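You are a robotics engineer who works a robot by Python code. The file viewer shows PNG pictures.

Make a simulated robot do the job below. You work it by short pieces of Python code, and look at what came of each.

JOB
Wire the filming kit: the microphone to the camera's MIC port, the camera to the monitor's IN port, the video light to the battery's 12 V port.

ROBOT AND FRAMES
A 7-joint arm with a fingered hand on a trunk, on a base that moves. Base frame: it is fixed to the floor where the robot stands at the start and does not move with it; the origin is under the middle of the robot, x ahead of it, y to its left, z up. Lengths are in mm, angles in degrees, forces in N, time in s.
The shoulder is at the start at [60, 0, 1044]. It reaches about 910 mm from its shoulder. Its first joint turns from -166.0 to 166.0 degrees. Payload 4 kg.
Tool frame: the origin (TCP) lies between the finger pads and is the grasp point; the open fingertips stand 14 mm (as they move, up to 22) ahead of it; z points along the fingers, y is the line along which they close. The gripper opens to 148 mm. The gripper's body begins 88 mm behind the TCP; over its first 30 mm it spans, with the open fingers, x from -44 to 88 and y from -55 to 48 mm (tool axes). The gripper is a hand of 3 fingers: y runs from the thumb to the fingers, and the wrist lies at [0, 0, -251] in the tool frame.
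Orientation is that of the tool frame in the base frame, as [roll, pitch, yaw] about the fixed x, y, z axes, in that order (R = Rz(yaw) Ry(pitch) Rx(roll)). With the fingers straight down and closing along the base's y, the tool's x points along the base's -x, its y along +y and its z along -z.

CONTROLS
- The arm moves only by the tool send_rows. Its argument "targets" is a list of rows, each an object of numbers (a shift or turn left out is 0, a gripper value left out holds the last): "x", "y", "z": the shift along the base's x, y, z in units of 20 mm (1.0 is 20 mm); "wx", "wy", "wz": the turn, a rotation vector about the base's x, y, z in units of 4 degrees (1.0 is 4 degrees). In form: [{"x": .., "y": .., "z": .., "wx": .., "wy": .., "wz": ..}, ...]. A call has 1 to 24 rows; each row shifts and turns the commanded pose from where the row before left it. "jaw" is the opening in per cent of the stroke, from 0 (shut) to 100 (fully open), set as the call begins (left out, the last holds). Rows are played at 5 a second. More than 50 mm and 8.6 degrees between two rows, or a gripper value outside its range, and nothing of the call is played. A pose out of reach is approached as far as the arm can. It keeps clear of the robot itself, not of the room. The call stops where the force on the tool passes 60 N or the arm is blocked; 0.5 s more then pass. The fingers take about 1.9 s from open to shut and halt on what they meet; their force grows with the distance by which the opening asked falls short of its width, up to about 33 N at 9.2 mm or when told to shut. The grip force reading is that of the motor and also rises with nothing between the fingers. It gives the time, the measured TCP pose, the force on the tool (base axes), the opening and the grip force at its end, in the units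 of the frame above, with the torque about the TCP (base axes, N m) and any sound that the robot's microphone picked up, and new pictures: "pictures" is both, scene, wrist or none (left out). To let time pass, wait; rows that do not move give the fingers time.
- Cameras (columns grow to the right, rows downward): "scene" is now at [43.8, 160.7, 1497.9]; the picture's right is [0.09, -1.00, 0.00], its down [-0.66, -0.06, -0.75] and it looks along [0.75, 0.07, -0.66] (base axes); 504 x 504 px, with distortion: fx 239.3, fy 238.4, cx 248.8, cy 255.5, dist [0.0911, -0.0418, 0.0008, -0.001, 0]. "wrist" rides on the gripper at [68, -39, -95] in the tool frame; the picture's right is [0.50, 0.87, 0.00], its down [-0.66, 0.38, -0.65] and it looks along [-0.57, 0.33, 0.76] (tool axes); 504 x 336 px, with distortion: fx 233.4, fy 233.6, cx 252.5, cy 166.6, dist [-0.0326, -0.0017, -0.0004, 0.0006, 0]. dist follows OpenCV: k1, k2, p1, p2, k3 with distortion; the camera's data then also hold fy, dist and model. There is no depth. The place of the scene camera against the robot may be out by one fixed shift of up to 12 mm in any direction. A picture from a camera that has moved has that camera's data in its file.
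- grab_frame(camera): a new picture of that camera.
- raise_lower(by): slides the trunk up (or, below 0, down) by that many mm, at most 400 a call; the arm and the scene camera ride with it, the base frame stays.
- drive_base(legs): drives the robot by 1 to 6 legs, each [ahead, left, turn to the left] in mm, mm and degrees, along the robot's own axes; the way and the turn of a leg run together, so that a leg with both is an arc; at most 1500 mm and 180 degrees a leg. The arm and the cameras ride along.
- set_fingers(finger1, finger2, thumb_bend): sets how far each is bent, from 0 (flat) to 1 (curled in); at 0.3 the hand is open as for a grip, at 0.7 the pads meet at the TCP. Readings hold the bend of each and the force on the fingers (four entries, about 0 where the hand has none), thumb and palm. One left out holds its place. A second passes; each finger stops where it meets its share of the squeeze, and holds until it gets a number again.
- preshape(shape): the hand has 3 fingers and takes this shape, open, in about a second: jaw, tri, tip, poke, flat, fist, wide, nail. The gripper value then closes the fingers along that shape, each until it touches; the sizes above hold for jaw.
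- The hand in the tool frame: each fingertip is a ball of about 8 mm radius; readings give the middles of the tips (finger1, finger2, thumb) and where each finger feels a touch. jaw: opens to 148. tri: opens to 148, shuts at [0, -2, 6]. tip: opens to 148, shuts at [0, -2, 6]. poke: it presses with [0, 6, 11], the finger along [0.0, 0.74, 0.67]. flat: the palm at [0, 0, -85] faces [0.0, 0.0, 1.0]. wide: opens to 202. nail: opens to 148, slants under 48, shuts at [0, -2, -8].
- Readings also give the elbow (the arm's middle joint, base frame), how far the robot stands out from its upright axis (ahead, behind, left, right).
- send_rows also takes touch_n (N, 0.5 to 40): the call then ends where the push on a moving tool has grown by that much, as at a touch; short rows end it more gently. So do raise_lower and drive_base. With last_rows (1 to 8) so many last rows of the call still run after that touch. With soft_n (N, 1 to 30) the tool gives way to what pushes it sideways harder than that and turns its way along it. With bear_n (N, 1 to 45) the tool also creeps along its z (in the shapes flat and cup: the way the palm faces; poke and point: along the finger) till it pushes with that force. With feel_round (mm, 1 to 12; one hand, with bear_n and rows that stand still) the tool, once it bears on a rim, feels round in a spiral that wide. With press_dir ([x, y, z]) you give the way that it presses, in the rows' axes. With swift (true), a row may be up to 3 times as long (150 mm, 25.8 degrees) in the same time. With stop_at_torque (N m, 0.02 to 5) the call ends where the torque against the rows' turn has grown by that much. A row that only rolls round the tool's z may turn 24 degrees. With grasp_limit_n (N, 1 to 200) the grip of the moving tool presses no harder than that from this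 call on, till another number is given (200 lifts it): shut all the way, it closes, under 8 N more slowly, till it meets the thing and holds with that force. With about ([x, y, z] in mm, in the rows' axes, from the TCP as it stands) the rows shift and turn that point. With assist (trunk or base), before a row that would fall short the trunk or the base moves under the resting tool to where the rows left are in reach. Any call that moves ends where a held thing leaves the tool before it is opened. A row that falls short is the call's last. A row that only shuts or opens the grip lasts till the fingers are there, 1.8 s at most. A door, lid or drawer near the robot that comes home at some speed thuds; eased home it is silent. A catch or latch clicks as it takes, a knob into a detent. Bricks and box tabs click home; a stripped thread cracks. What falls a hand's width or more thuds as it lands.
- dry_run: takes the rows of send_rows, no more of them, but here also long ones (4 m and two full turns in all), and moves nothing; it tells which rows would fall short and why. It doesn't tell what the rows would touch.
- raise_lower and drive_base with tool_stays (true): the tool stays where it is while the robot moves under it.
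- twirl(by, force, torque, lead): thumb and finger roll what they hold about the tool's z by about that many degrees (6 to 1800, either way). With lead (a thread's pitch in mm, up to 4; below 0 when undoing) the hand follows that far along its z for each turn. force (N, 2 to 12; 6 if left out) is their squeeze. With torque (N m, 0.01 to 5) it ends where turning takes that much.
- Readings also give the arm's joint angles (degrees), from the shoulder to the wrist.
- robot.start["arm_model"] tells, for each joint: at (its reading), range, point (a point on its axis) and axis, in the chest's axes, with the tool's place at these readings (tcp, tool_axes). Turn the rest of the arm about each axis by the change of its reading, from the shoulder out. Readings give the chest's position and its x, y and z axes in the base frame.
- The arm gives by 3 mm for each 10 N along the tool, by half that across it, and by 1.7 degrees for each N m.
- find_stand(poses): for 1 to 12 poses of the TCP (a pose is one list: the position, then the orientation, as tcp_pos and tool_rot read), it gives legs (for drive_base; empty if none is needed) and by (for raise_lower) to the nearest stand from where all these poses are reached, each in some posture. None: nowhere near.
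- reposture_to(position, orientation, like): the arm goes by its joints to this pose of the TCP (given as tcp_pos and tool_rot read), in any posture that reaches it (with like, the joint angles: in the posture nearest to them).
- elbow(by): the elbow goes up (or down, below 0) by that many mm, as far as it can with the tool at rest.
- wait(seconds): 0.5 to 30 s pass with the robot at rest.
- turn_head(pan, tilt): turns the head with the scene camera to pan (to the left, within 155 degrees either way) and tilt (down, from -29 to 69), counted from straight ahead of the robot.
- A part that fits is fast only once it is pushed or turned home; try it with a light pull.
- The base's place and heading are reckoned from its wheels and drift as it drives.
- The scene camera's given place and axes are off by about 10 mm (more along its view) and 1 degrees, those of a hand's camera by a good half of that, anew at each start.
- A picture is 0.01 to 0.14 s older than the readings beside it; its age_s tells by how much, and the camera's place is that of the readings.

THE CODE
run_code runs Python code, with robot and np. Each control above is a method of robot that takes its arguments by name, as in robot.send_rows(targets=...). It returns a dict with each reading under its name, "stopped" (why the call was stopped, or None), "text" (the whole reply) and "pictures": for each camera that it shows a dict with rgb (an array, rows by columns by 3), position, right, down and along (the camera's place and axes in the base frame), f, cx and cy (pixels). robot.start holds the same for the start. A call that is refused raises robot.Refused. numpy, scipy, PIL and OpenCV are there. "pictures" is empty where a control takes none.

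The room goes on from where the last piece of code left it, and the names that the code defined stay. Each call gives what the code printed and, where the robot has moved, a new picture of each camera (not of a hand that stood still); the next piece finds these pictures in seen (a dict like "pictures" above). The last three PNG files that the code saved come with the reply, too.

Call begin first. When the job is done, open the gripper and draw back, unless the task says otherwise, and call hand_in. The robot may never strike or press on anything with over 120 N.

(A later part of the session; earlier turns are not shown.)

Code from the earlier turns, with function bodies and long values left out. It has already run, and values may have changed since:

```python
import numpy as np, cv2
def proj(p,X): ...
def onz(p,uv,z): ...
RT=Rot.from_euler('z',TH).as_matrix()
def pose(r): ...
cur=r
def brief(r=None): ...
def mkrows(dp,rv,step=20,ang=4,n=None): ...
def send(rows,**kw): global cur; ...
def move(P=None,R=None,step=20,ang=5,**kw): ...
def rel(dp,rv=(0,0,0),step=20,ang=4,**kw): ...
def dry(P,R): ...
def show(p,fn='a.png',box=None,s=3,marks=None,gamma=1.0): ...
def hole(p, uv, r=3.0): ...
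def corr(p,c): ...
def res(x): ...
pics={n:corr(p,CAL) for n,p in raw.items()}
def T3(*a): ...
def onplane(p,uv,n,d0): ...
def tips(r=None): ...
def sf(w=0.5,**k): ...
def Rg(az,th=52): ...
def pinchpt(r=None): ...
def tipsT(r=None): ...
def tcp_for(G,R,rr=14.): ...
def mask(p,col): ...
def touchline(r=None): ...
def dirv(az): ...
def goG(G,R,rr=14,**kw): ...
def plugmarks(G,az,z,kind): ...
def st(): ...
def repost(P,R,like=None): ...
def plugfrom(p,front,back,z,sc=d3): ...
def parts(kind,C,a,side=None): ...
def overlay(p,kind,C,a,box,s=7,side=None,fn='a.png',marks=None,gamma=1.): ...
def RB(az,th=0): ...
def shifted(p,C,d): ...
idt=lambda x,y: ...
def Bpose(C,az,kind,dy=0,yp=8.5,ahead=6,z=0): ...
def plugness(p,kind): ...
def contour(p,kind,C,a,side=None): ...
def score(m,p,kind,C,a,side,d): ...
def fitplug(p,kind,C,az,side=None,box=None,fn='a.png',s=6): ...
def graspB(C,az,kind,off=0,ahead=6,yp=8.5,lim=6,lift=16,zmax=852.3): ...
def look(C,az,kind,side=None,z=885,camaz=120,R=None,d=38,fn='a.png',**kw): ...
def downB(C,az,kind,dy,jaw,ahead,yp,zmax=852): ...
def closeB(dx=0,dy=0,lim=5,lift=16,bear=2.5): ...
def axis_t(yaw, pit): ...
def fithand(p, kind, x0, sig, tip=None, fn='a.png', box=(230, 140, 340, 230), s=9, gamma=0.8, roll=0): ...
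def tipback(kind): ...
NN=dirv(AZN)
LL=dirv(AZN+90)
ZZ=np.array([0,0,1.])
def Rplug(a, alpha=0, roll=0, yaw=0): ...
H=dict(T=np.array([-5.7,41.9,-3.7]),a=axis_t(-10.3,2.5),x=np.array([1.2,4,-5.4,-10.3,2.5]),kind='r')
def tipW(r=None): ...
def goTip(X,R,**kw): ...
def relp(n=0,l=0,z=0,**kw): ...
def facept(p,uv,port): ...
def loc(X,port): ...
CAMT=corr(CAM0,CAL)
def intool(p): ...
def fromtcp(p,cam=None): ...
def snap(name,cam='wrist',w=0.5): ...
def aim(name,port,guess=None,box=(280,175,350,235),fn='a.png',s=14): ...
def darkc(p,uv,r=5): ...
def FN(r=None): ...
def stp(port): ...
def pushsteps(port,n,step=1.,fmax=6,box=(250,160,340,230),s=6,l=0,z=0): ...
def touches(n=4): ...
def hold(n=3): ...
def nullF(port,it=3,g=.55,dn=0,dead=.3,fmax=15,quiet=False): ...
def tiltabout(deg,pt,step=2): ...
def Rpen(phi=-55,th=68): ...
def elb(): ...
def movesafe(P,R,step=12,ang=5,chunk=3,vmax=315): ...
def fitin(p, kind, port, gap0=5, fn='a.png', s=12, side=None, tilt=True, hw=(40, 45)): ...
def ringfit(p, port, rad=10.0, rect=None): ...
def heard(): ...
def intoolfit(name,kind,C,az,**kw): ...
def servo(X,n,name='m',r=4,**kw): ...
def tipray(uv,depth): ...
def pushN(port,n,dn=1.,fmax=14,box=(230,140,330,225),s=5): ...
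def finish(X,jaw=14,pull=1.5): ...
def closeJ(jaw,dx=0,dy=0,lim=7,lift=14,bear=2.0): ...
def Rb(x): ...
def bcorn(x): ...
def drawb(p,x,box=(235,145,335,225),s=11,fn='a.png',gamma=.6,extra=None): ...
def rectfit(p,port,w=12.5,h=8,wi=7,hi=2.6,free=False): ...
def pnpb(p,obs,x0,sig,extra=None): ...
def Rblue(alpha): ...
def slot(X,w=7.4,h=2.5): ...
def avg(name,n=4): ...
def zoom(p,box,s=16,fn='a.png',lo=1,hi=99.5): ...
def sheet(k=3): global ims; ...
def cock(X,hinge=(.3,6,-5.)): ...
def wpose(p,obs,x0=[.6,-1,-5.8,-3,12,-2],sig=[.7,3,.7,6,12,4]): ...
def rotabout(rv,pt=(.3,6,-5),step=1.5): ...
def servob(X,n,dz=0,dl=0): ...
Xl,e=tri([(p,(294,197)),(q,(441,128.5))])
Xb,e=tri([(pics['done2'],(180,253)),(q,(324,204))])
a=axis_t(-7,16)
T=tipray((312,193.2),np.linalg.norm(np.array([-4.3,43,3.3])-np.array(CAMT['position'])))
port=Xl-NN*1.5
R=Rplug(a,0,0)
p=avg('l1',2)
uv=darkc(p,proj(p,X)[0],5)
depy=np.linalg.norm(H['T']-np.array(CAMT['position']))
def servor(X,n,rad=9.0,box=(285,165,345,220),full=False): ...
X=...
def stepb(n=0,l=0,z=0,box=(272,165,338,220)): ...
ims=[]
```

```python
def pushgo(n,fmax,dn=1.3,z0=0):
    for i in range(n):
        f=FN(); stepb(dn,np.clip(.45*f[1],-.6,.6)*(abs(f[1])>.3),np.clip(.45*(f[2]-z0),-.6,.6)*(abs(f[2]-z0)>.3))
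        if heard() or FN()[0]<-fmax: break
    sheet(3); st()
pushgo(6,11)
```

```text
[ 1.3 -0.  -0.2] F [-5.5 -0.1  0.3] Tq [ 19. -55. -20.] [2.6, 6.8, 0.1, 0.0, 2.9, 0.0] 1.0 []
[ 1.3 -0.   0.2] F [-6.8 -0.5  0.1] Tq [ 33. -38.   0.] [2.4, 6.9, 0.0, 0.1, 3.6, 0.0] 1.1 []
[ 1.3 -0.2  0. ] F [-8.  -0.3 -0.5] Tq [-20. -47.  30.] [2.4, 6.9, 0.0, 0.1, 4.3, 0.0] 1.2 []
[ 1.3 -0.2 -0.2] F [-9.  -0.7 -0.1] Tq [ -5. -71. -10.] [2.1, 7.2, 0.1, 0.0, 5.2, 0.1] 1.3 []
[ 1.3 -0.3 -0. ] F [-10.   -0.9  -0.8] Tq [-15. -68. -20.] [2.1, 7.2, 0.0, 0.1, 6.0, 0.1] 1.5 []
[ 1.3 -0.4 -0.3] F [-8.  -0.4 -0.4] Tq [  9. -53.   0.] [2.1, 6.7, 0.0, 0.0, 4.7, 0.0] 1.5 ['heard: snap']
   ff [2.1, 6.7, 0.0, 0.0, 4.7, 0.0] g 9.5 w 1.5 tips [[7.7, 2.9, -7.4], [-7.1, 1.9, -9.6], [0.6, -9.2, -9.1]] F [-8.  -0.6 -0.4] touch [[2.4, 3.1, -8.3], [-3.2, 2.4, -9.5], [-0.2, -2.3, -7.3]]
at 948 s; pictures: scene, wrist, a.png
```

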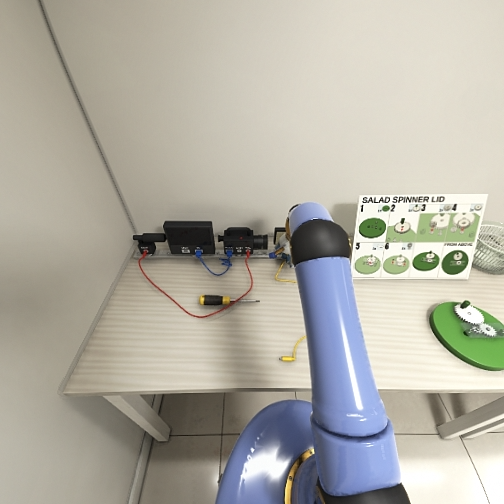

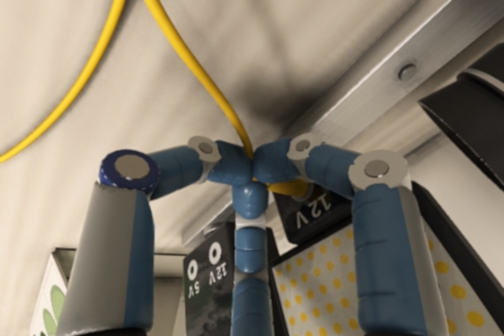

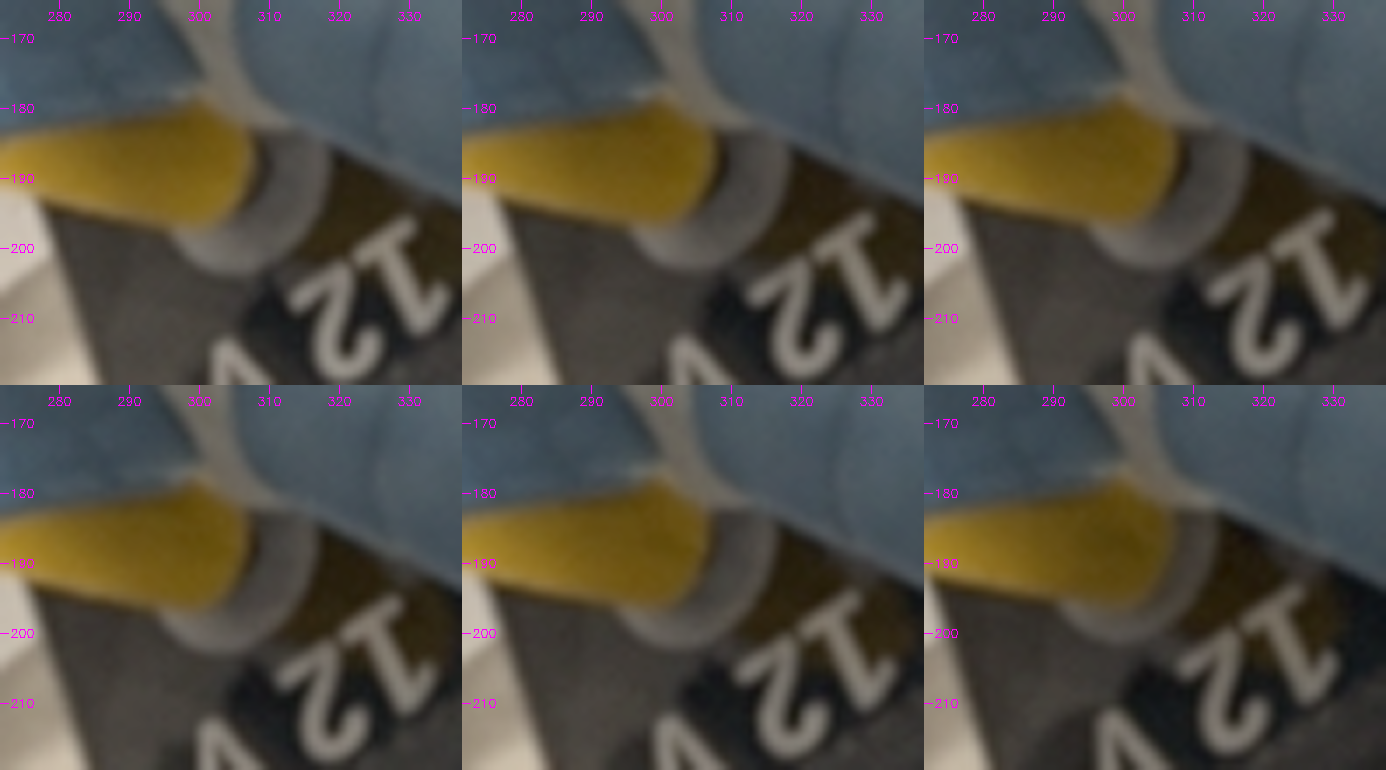

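```python
nullF(X,1,dn=1.2); nullF(X,1,dn=1.0)
finish(X,jaw=15)
R=pose(cur)[1]; rel(-R[:,2]*30-NN*6,step=4,touch_n=2.5); brief()
move([815,-275,925],RB(1.2,8),step=8,ang=4,touch_n=2.5); brief()
p=snap('done5'); show(p,'b.png',None,2,gamma=.8); X3=ringfit(p,X,9.0); x=fitin(p,'y',X3,0)
show(snap('sc','scene',0),'c.png',(200,200,460,400),4)
```

```text
tip [11.9 -1.4 -1.8] F(n,l,z) [-8.4 -0.6 -0.3] ff [2.3, 6.7, 0.1, 0.0, 5.0, 0.0] w 1.5 stop  []
  tip [12.  -1.7 -2. ] F(n,l,z) [-9.2  0.4  0.1] ff [2.7, 6.5, 0.0, 0.0, 5.3, 0.0] w 1.5 stop  []
  tip [12.4 -1.6 -2.2] F(n,l,z) [-11.5   0.3   0.2] ff [2.8, 6.8, 0.0, 0.1, 6.6, 0.0] w 1.6 stop  []
  tip [12.  -1.3 -2.1] F(n,l,z) [-7.9  0.1 -0.2] ff [2.7, 6.9, 0.1, 0.0, 4.5, 0.1] w 1.6 stop  []
  tip [11.  -1.  -2.2] F(n,l,z) [-2.6  0.1 -0.3] ff [2.8, 7.4, 0.0, 0.1, 2.8, 0.1] w 0.7 stop  []
  tip [ 9.  -1.4 -2.6] F(n,l,z) [ 0.2 -0.1  0.2] ff [1.9, 5.3, 0.0, 0.1, 1.1, 0.0] w 0.8 stop  []
  tip [ 9.  -1.4 -2.7] F(n,l,z) [ 0.7 -0.1  0.4] ff [1.9, 5.2, 0.1, 0.1, 1.0, 0.0] w 0.8 stop  []
  tip [ 8.5 -0.5 -1.3] F(n,l,z) [ 1.5 -0.  -0.1] ff [1.9, 5.3, 0.1, 0.0, 0.7, 0.1] w 0.2 stop  []
  tip [ 8.3 -0.5 -1.7] F(n,l,z) [ 2.7 -0.1  0.2] ff [2.5, 6.4, 0.1, 0.1, 0.8, 0.1] w 0.2 stop  []
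  tip [ 8.3 -0.4 -1.8] F(n,l,z) [ 2.8  0.  -0. ] ff [3.0, 6.5, 0.0, 0.0, 1.0, 0.0] w 0.1 stop  []
t961 stop: None P [ 858.3 -208.8  891.1] z [0.28, 0.0, -0.96] F [0.5 0.  0.1] w 22.5 g 0.1 ff [0.0, 0.1, 0.1, 0.0, 0.0, 0.1] J [-8, 51, -15, 73, 18, 42, -19] 
   ff [0.0, 0.1, 0.1, 0.0, 0.0, 0.1] g 0.1 w 22.5 tips [[17.3, 10.2, -7.4], [-16.9, 9.9, -8.0], [0.8, -19.3, -7.9]] F [0.5 0.  0.1] touch None
t963 stop: None P [ 844.1 -209.7  919.8] z [0.28, 0.0, -0.96] F [ 0.5 -0.9 -1.2] w 22.5 g 0.1 ff [0.0, 0.0, 0.0, 0.0, 0.0, 0.0] J [-9, 46, -16, 77, 17, 43, -19] 
t967 stop: None P [ 815.7 -276.   924.8] z [0.14, 0.01, -0.99] F [ 0.4 -0.6 -0.5] w 22.5 g 0.0 ff [0.0, 0.0, 0.0, 0.1, 0.0, 0.1] J [-3, 47, -17, 73, 17, 54, -18] 
ring [ 892.3 -207.5  899.3] r 9.29 q 0.24
gap,l,z,yaw,pitch [ 0.6 -0.2  0.1  2.5  1. ]
at 967 s; pictures: scene, wrist, b.png, a.png, c.png
```

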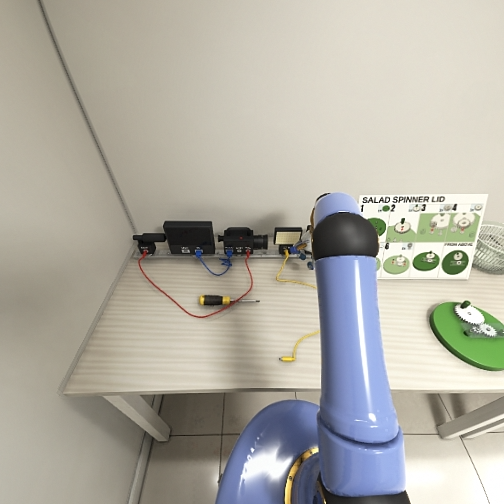

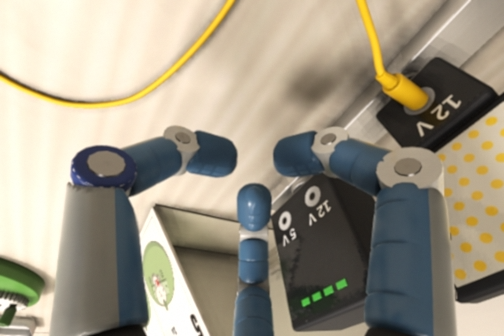

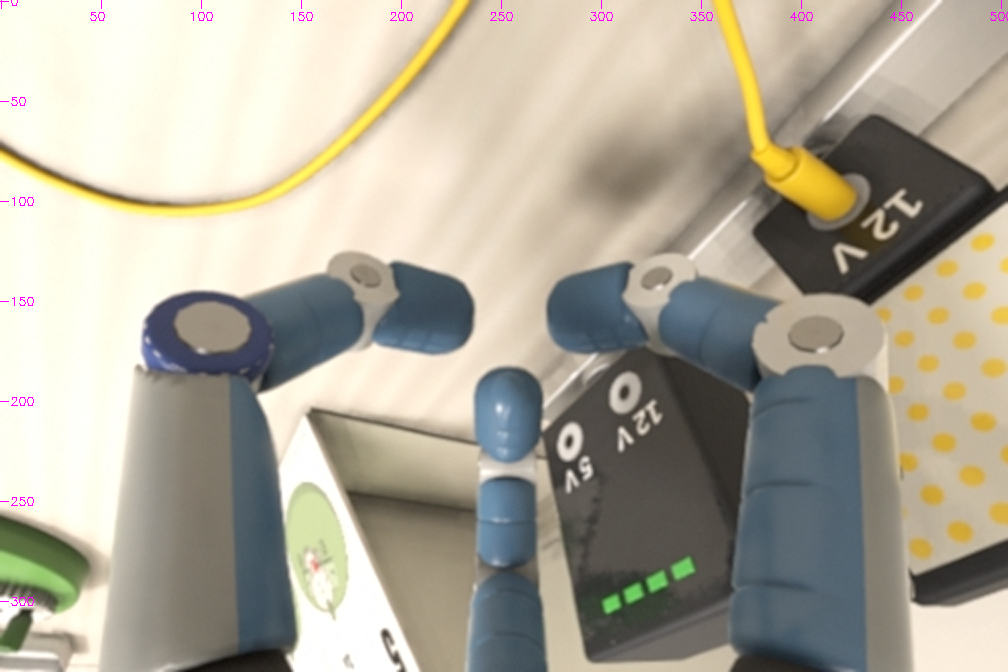

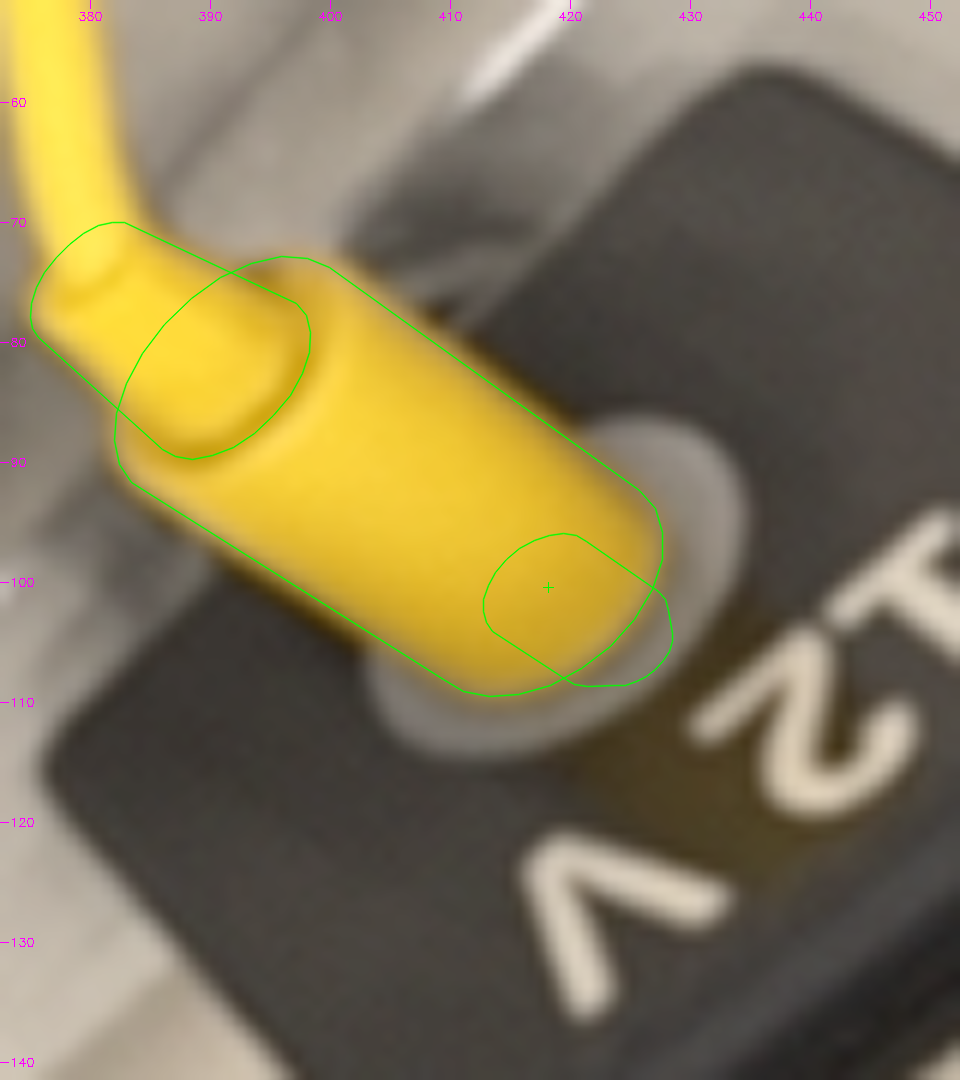

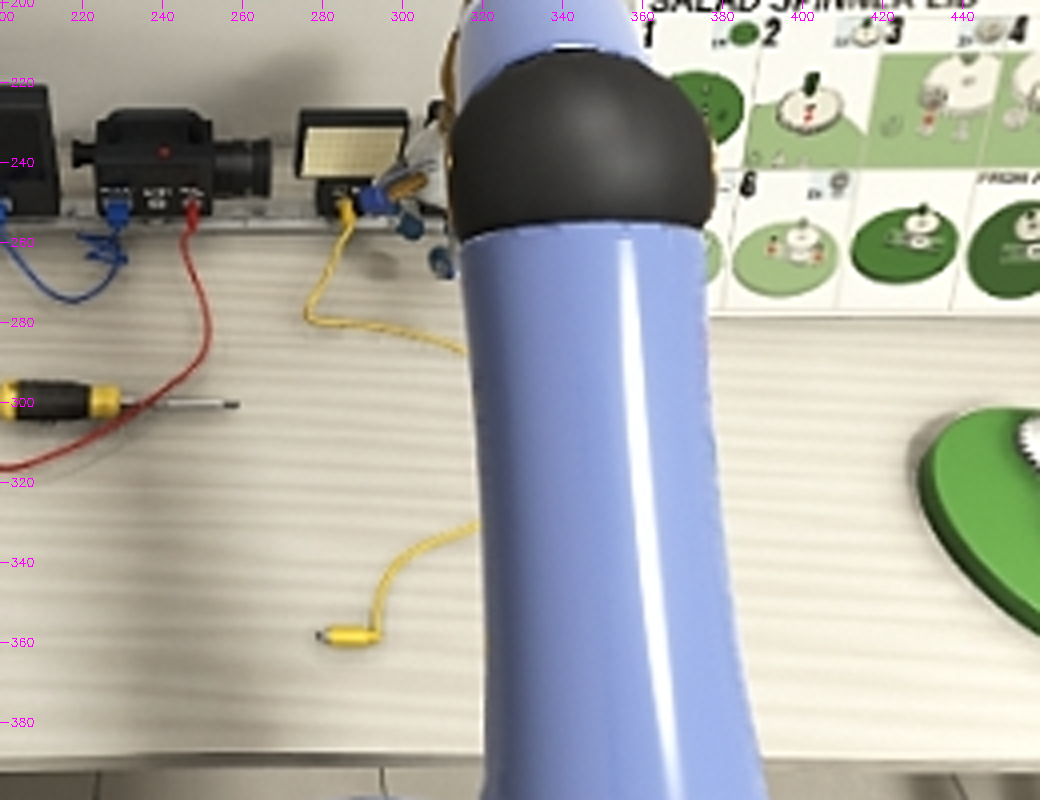

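```python
C0=onz(pics['sc'],(286.3,358.3),855.75)+np.array([15,-3,0]); print(C0)
movesafe(np.array([760,-275,965.]),RB(10,0),step=12)
movesafe(np.array([560,-170,950.]),RB(90,0),step=18,ang=6)
movesafe(np.array([C0[0]+35,C0[1]+10,905.]),RB(90,0),step=10)
p=snap('y3'); show(p,'b.png',None,2,gamma=.8)
Cy,azy=fitplug(p,'y',C0,90)
```

```text
[ 487.9 -165.5  855.8]
elbow [ 464.1 -203.4 1326.3]
t969 stop: None P [ 761.8 -274.6  965.3] z [0.0, 0.0, -1.0] F [-0.3  0.4  0. ] w 22.5 g 0.1 ff [0.0, 0.0, 0.2, 0.0, 0.0, 0.0] J [-3, 41, -17, 77, 12, 64, -25] 
elbow [ 314.  -194.2 1416. ]
t974 stop: None P [ 557.4 -170.6  950.4] z [0.0, -0.01, -1.0] F [-0.5  0.  -0.2] w 22.5 g 0.1 ff [0.0, 0.0, 0.1, 0.0, 0.1, 0.1] J [-7, 11, 0, 127, 0, 42, -83] 
elbow [ 330.  -189.4 1411.1]
t976 stop: None P [ 524.7 -155.8  904. ] z [-0.01, -0.0, -1.0] F [ 0.5  0.2 -0.3] w 22.5 g 0.1 ff [0.0, 0.0, 0.0, 0.0, 0.0, 0.0] J [-9, 13, 1, 135, 0, 32, -80] 
fit [ 494.9 -170.6  855.8] az 90.1 score 114 moved [ 7.  -5.1  0. ]
at 976 s; pictures: scene, wrist, b.png, a.png
```

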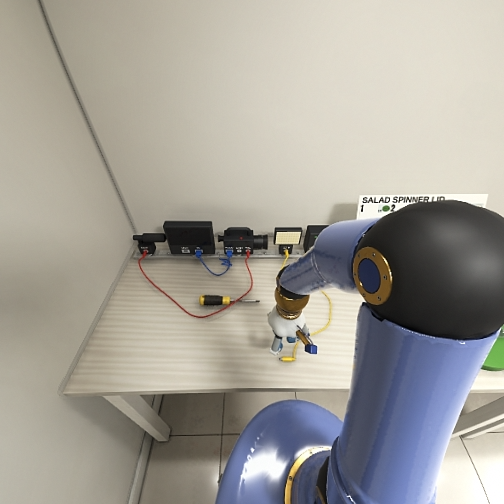

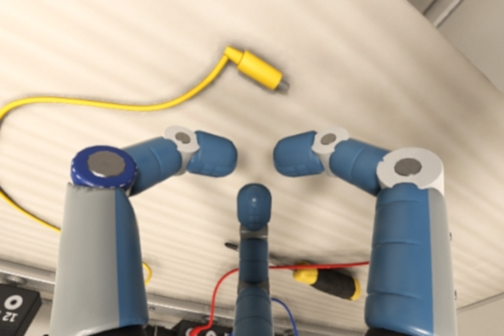

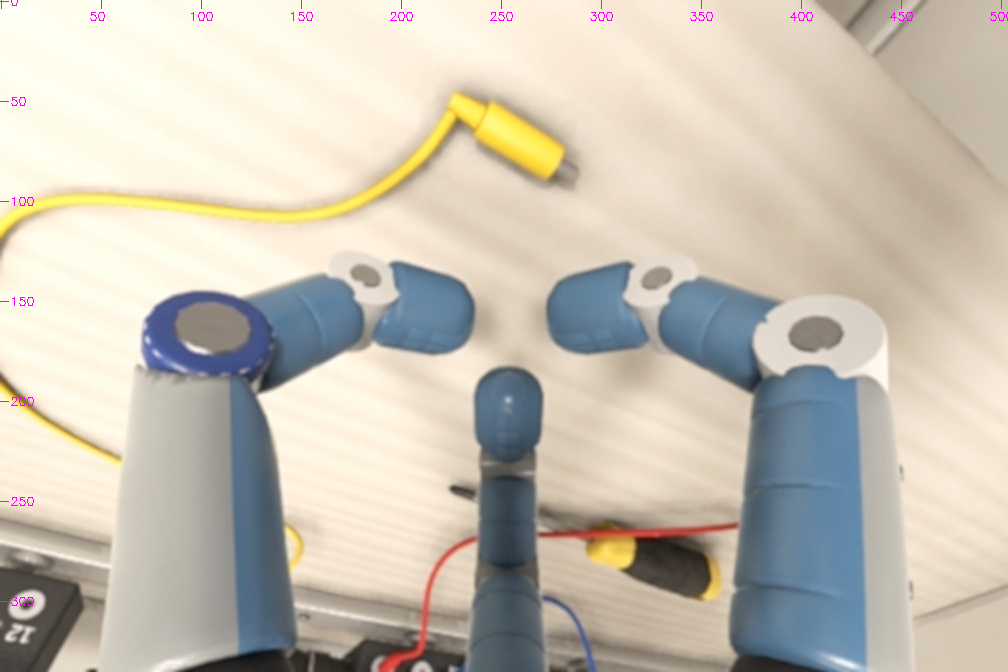

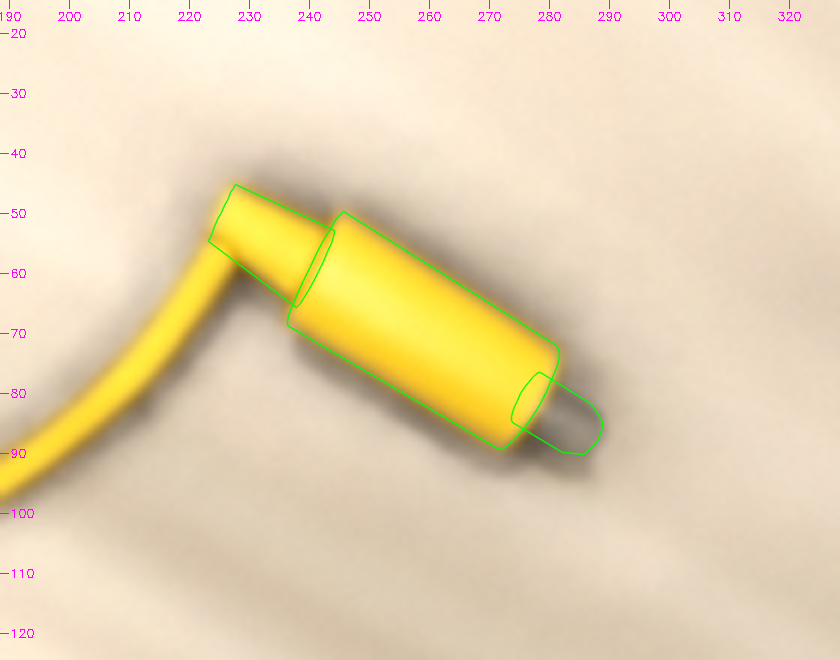

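```python
P,R=Bpose(Cy,azy,'y',z=850,ahead=5.5,yp=6.5); dry(P,R)
ok=downB(Cy,azy,'y',0,16,5.5,6.5); print(ok)
_=intoolfit('g1','y',Cy,azy,fn='b.png')
```

```text
every row is in reach
fingertips at the last pose, as now bent (base frame): [[504.0, -70.0, 858.0], [537.0, -63.0, 858.0], [526.0, -95.0, 858.0]]
STOPPED stopped in row 12: the force on the tool changed by as much as was asked; the commanded pose now lies on the row's line, as far along as the tool got
t981 stop: stopped in row 12: the force on the tool changed by as much as was asked; the commanded pose now lies on the row's line, as far along as the tool got P [ 496.1 -183.6  848.5] z [0.0, 0.01, -1.0] F [-0.5 -0.4  1.1] w 23.7 g 0.0 ff [0.9, 0.2, 0.0, 0.0, 0.1, 0.1] J [-5, 19, 0, 143, 0, 18, -85] 
   ff [0.9, 0.2, 0.0, 0.0, 0.1, 0.1] g 0.0 w 23.7 tips [[17.3, 10.2, -7.4], [-16.9, 9.9, -8.0], [-0.3, -20.1, -8.2]] F [-0.5 -0.4  1.1] touch [[16.2, 8.0, -0.5], None, None]
True
fit [ 493.7 -173.1  855.8] az 89.7 score 107 moved [-1.2 -2.6  0. ]
rear in tool [ 2.6 -1.8 -7.3] yaw -0.6
at 982 s; pictures: scene, wrist, a.png, b.png
```

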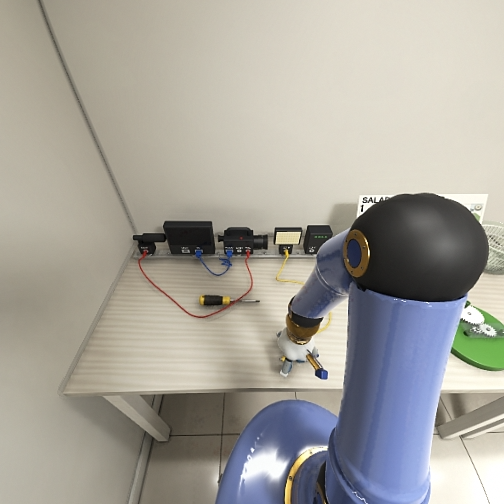

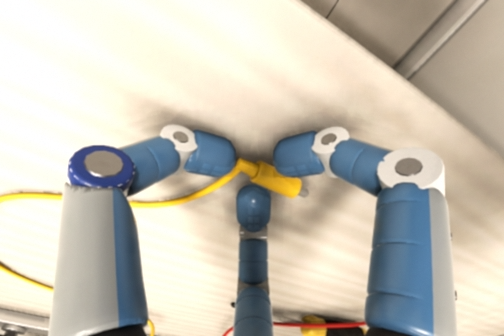

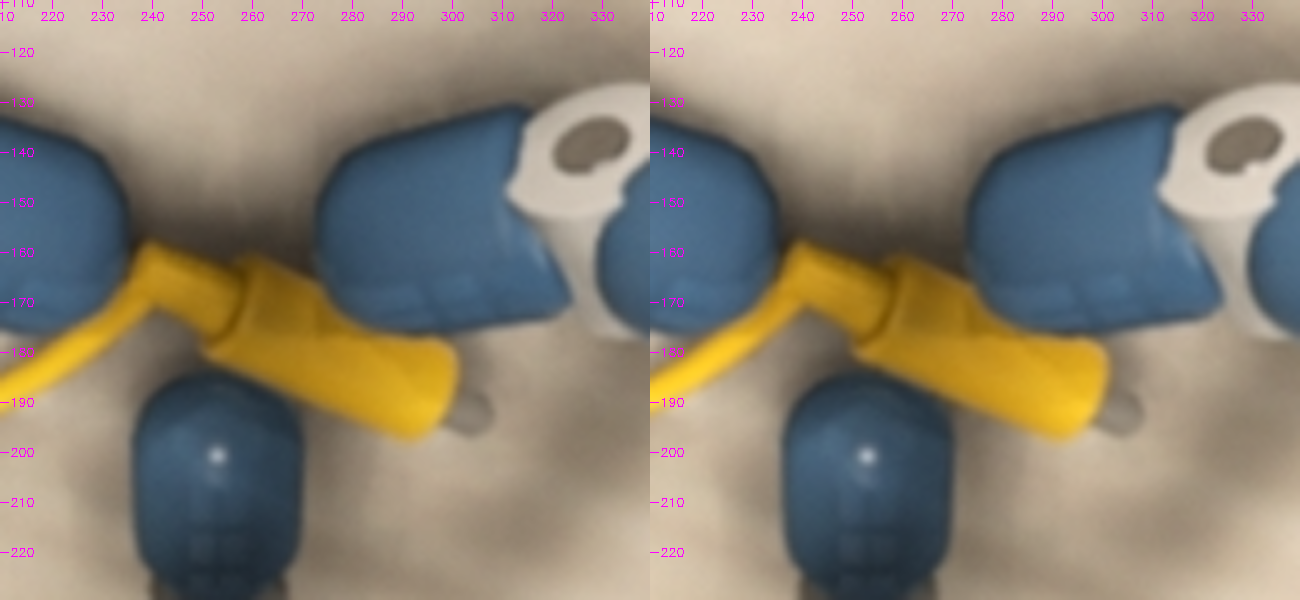

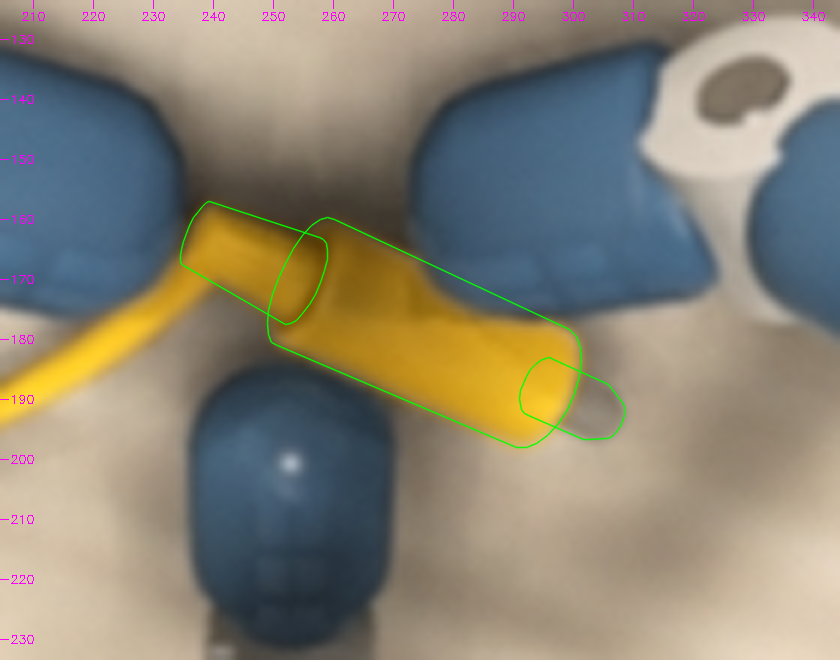

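```python
closeJ(0,dx=1.2,dy=-1,lim=5,lift=16,bear=2.5)
p=snap('h5',w=0); x,T,a=fithand(p,'y',[0.3,3,-5.7,0,2],[1,3,.8,15,6],fn='b.png')
```

```text
t985 stop: None P [ 495.5 -183.3  849.1] z [0.0, 0.01, -1.0] F [0.3 0.3 2.4] w 11.9 g 4.7 ff [5.3, 6.4, 0.0, 0.0, 3.6, 0.0] J [-4, 19, 0, 143, 0, 17, -85] 
   ff [5.3, 6.4, 0.0, 0.0, 3.6, 0.0] g 4.7 w 11.9 tips [[11.7, 5.8, -7.1], [-12.1, 5.8, -7.9], [-0.4, -13.9, -9.3]] F [0.3 0.3 2.4] touch [[7.0, 6.5, -6.2], [-8.2, 6.3, -4.6], [0.3, -7.8, -7.2]]
   ff [3.7, 3.9, 0.1, 0.0, 2.9, 0.0] g 5.2 w 11.8 tips [[11.7, 5.8, -7.1], [-12.1, 5.8, -7.9], [-0.4, -13.9, -9.3]] F [-0.5  0.1  0.3] touch [[5.5, 6.1, -7.4], [-5.3, 5.9, -7.5], [-0.1, -6.4, -8.4]]
   ff [3.7, 3.7, 0.1, 0.0, 2.9, 0.0] g 5.2 w 11.8 tips [[11.7, 5.8, -7.1], [-12.1, 5.8, -7.9], [-0.4, -13.9, -9.3]] F [-0.1  0.  -0.3] touch [[6.6, 6.2, -6.7], [-6.3, 5.9, -7.0], [0.3, -7.0, -8.0]]
in hand [ 0.2  4.4 -5.6 -6.8 10.4] tip [-3.7 37.2  0.4] [[306.1 193.3]]
at 986 s; pictures: scene, wrist, a.png, b.png
```

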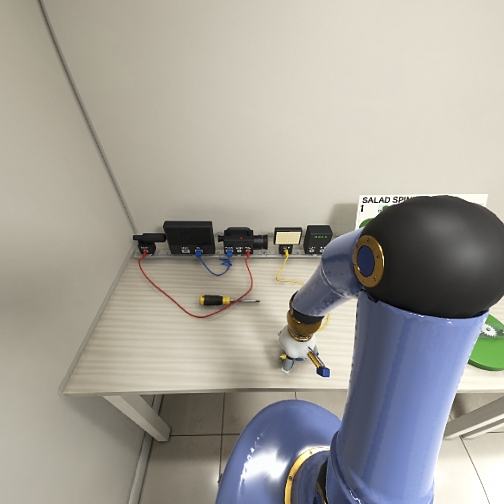

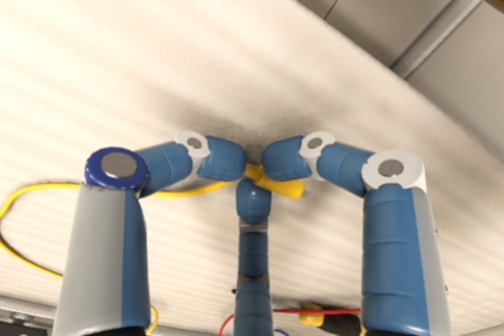

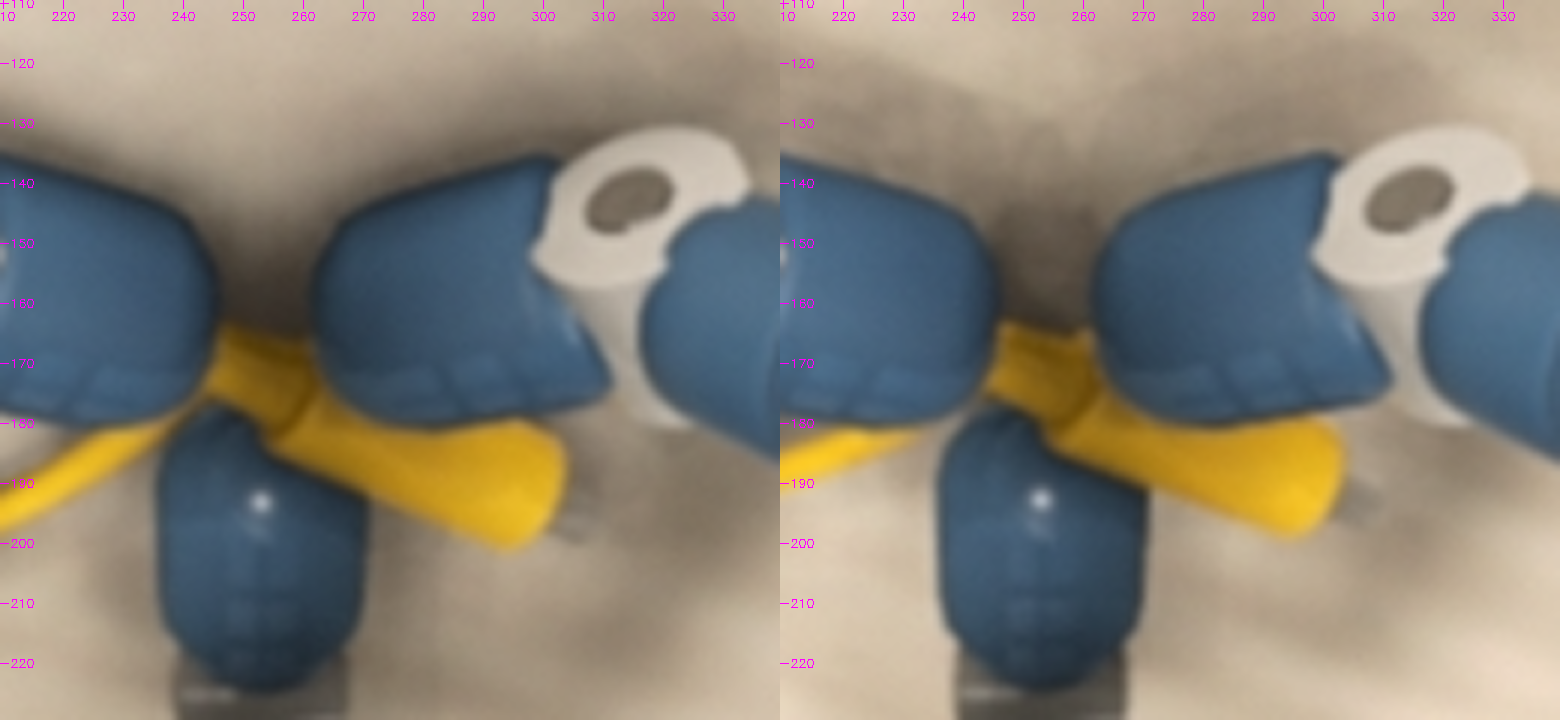

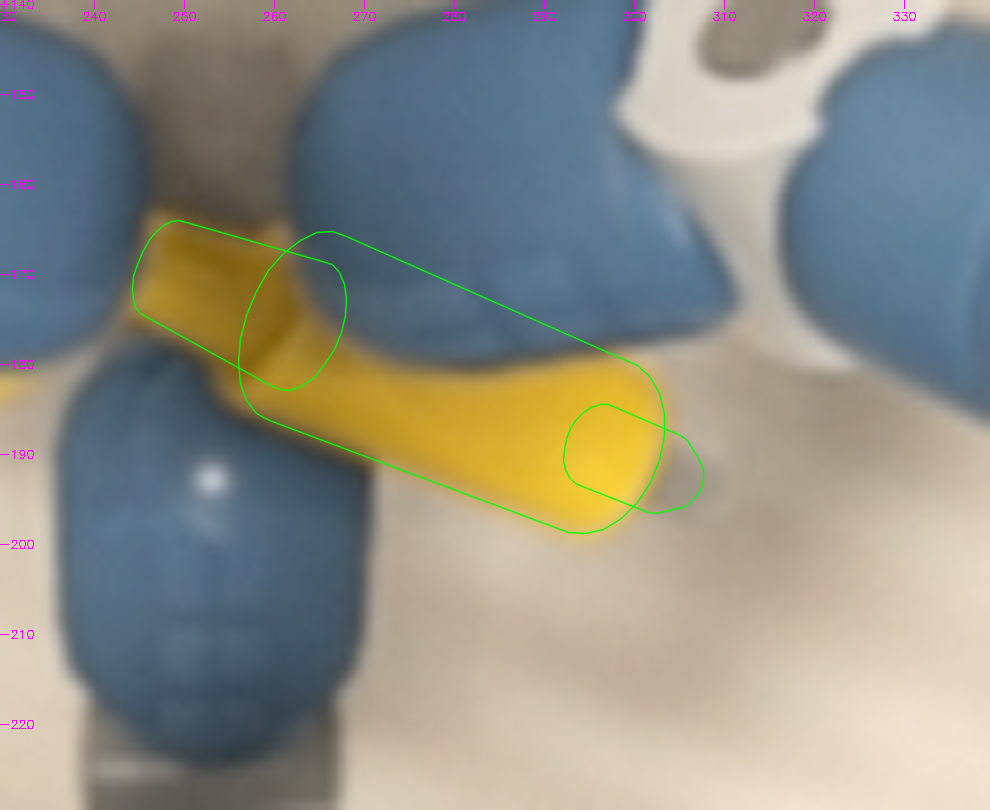

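```python
movesafe(np.array([510,-200,930.]),RB(70,0),step=10,ang=4); st()
movesafe(np.array([600,-290,965.]),RB(5,0),step=14,ang=6); st()
movesafe(np.array([790,-308,945.]),RB(3,8),step=16,ang=4); st()
movesafe(np.array([825,-308,895.]),RB(3,12),step=8,ang=4); st()
p=avg('bt1',3); show(p,'b.png',None,2,gamma=.8); zoom(p,(235,150,345,235),11,lo=.5,hi=99.9)
show(snap('sc','scene',0),'c.png',(200,200,460,400),4)
```

```text
elbow [ 287.8 -206.9 1420.1]
t989 stop: None P [ 510.  -201.2  931.8] z [0.0, -0.0, -1.0] F [-0.3 -0.6  0.6] w 11.7 g 4.7 ff [3.7, 3.8, 0.0, 0.0, 2.7, 0.0] J [-5, 6, -4, 138, 1, 36, -69] 
   ff [3.7, 3.8, 0.0, 0.0, 2.7, 0.0] g 4.7 w 11.7 tips [[11.7, 5.8, -7.1], [-12.1, 5.8, -7.9], [-0.4, -13.9, -9.3]] F [-0.3 -0.6  0.6] touch [[6.2, 6.0, -6.5], [-5.6, 5.8, -5.7], [-0.2, -6.7, -7.8]]
elbow [ 347.4 -217.2 1402.2]
t993 stop: None P [ 598.9 -290.6  964.4] z [-0.0, 0.0, -1.0] F [-0.6 -1.  -0.3] w 11.4 g 5.3 ff [3.7, 3.6, 0.0, 0.0, 2.6, 0.1] J [-2, 17, -16, 116, 6, 48, -23] 
   ff [3.7, 3.6, 0.0, 0.0, 2.6, 0.1] g 5.3 w 11.4 tips [[11.7, 5.8, -7.1], [-12.1, 5.8, -7.9], [0.2, -12.7, -8.9]] F [-0.6 -1.  -0.3] touch [[5.8, 6.2, -7.0], [-6.4, 5.6, -5.8], [0.0, -6.4, -7.6]]
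elbow [ 467.6 -224.  1317.3]
t998 stop: None P [ 790.6 -307.   945. ] z [0.14, 0.01, -0.99] F [-0.3 -0.8  0.1] w 11.4 g 4.7 ff [3.8, 3.6, 0.0, 0.0, 2.5, 0.0] J [2, 42, -14, 78, 14, 53, -23] 
   ff [3.8, 3.6, 0.0, 0.0, 2.5, 0.0] g 4.7 w 11.4 tips [[11.7, 5.8, -7.1], [-12.1, 5.8, -7.9], [0.2, -12.7, -8.9]] F [-0.3 -0.8  0.1] touch [[6.1, 6.7, -7.0], [-6.2, 5.8, -5.9], [-0.2, -7.7, -7.4]]
elbow [ 493.2 -232.8 1283.4]
t1001 stop: None P [ 825.6 -309.5  894.9] z [0.2, 0.01, -0.98] F [-0.8 -0.3 -0.9] w 11.3 g 4.7 ff [3.7, 3.7, 0.1, 0.1, 2.5, 0.0] J [3, 49, -12, 75, 16, 46, -24] 
   ff [3.7, 3.7, 0.1, 0.1, 2.5, 0.0] g 4.7 w 11.3 tips [[11.7, 5.8, -7.1], [-12.1, 5.8, -7.9], [0.2, -12.7, -8.9]] F [-0.8 -0.3 -0.9] touch [[6.0, 5.8, -7.3], [-6.2, 5.8, -6.0], [-0.3, -7.3, -7.8]]
at 1001 s; pictures: scene, wrist, b.png, a.png, c.png
```

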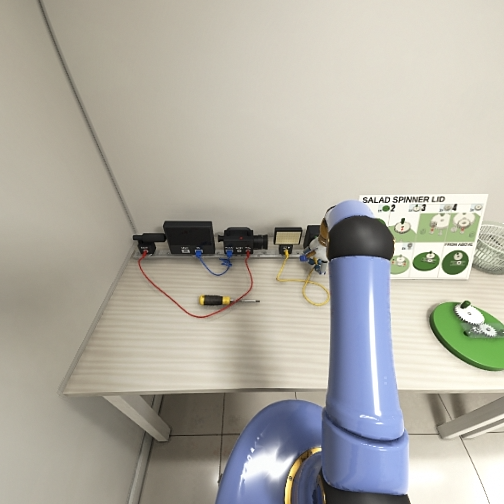

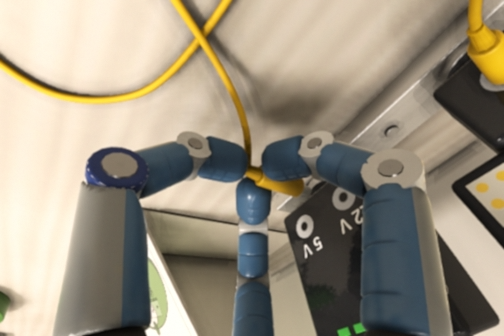

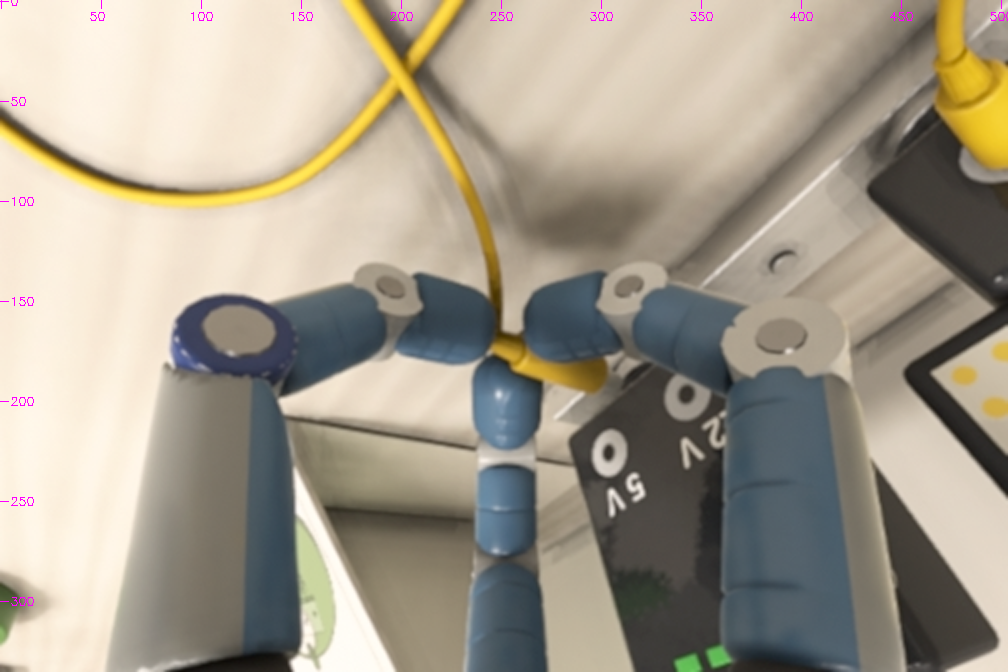

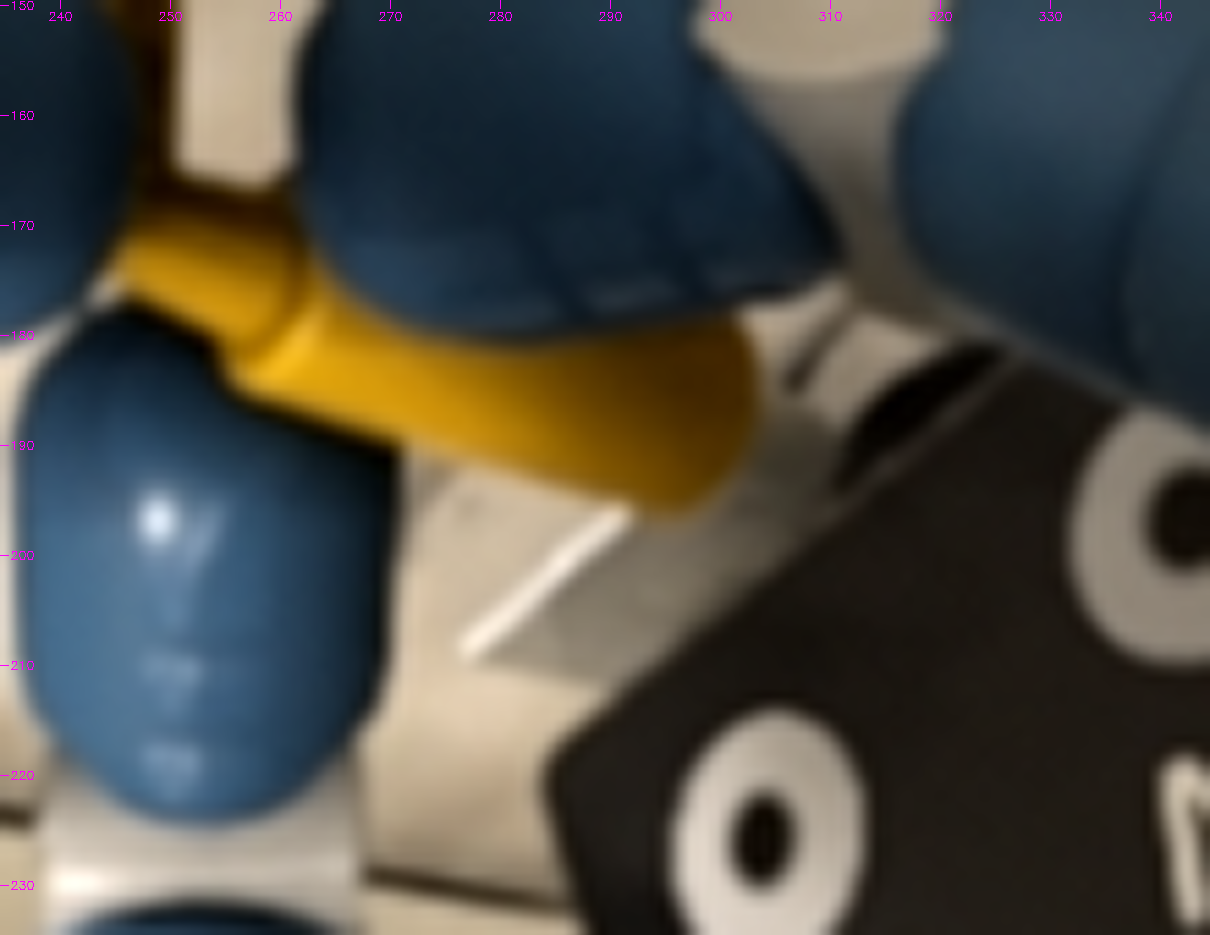

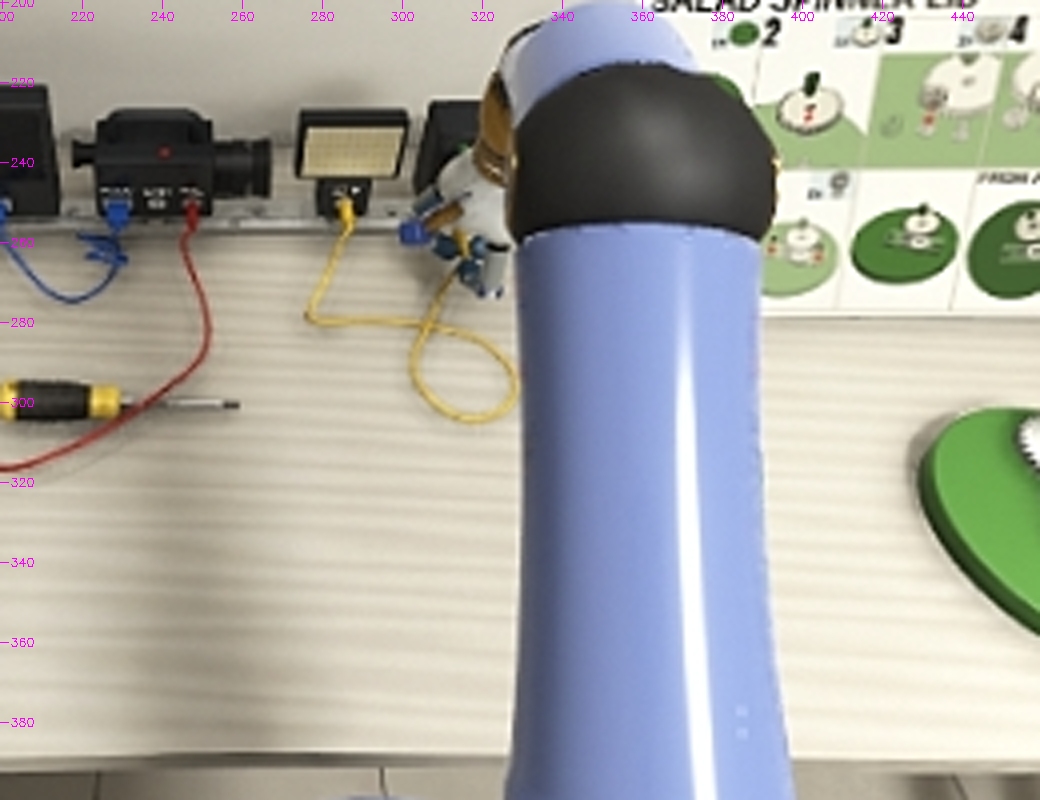

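```python
x,T,a=fithand(p,'y',[0,2.6,-6.5,-2,8],[.7,.5,.6,15,10],fn='b.png',gamma=.6); H.update(T=T,a=a,x=x,kind='y')
port=Xb-NN*.7; uv=darkc(p,(343,197),5); X=facept(p,uv,port); print(uv,X)
pit=x[4]; alpha=max(0,15-pit); print('alpha',alpha)
R=Rplug(a,alpha,0)
goTip(X-NN*12,R,step=4,ang=3,touch_n=2.5); hold(3); brief(); st()
p=avg('bt2',3); uv=darkc(p,proj(p,X)[0],5.5); X=facept(p,uv,port); print(uv,X,loc(tipW(),X))
show(p,'a.png',(255,160,350,230),12,marks=np.vstack([uv,proj(p,tipW())]),gamma=.6)
```

```text
in hand [ 0.4  2.9 -6.5 -2.8 13.2] tip [-1.2 35.5  1.2] [[306.3 188.9]]
[342.8 196.6] [ 894.  -306.5  899.5]
alpha 1.837187817301821
t1004 stop: None P [ 847.7 -308.6  891.9] z [0.26, 0.01, -0.97] F [-0.   0.   0.1] w 11.3 g 4.8 ff [3.7, 3.6, 0.0, 0.1, 2.5, 0.1] J [4, 51, -11, 72, 17, 43, -24] 
   ff [3.7, 3.6, 0.0, 0.1, 2.5, 0.1] g 4.8 w 11.3 tips [[11.7, 5.8, -7.1], [-12.1, 5.8, -7.9], [0.2, -12.7, -8.9]] F [-0.   0.   0.1] touch [[5.8, 5.4, -6.9], [-5.5, 5.9, -6.1], [0.0, -7.6, -7.7]]
[319.6 191.6] [ 894.  -306.8  899.8] [-11.8  -0.3   0.2]
at 1004 s; pictures: scene, wrist, b.png, a.png
```

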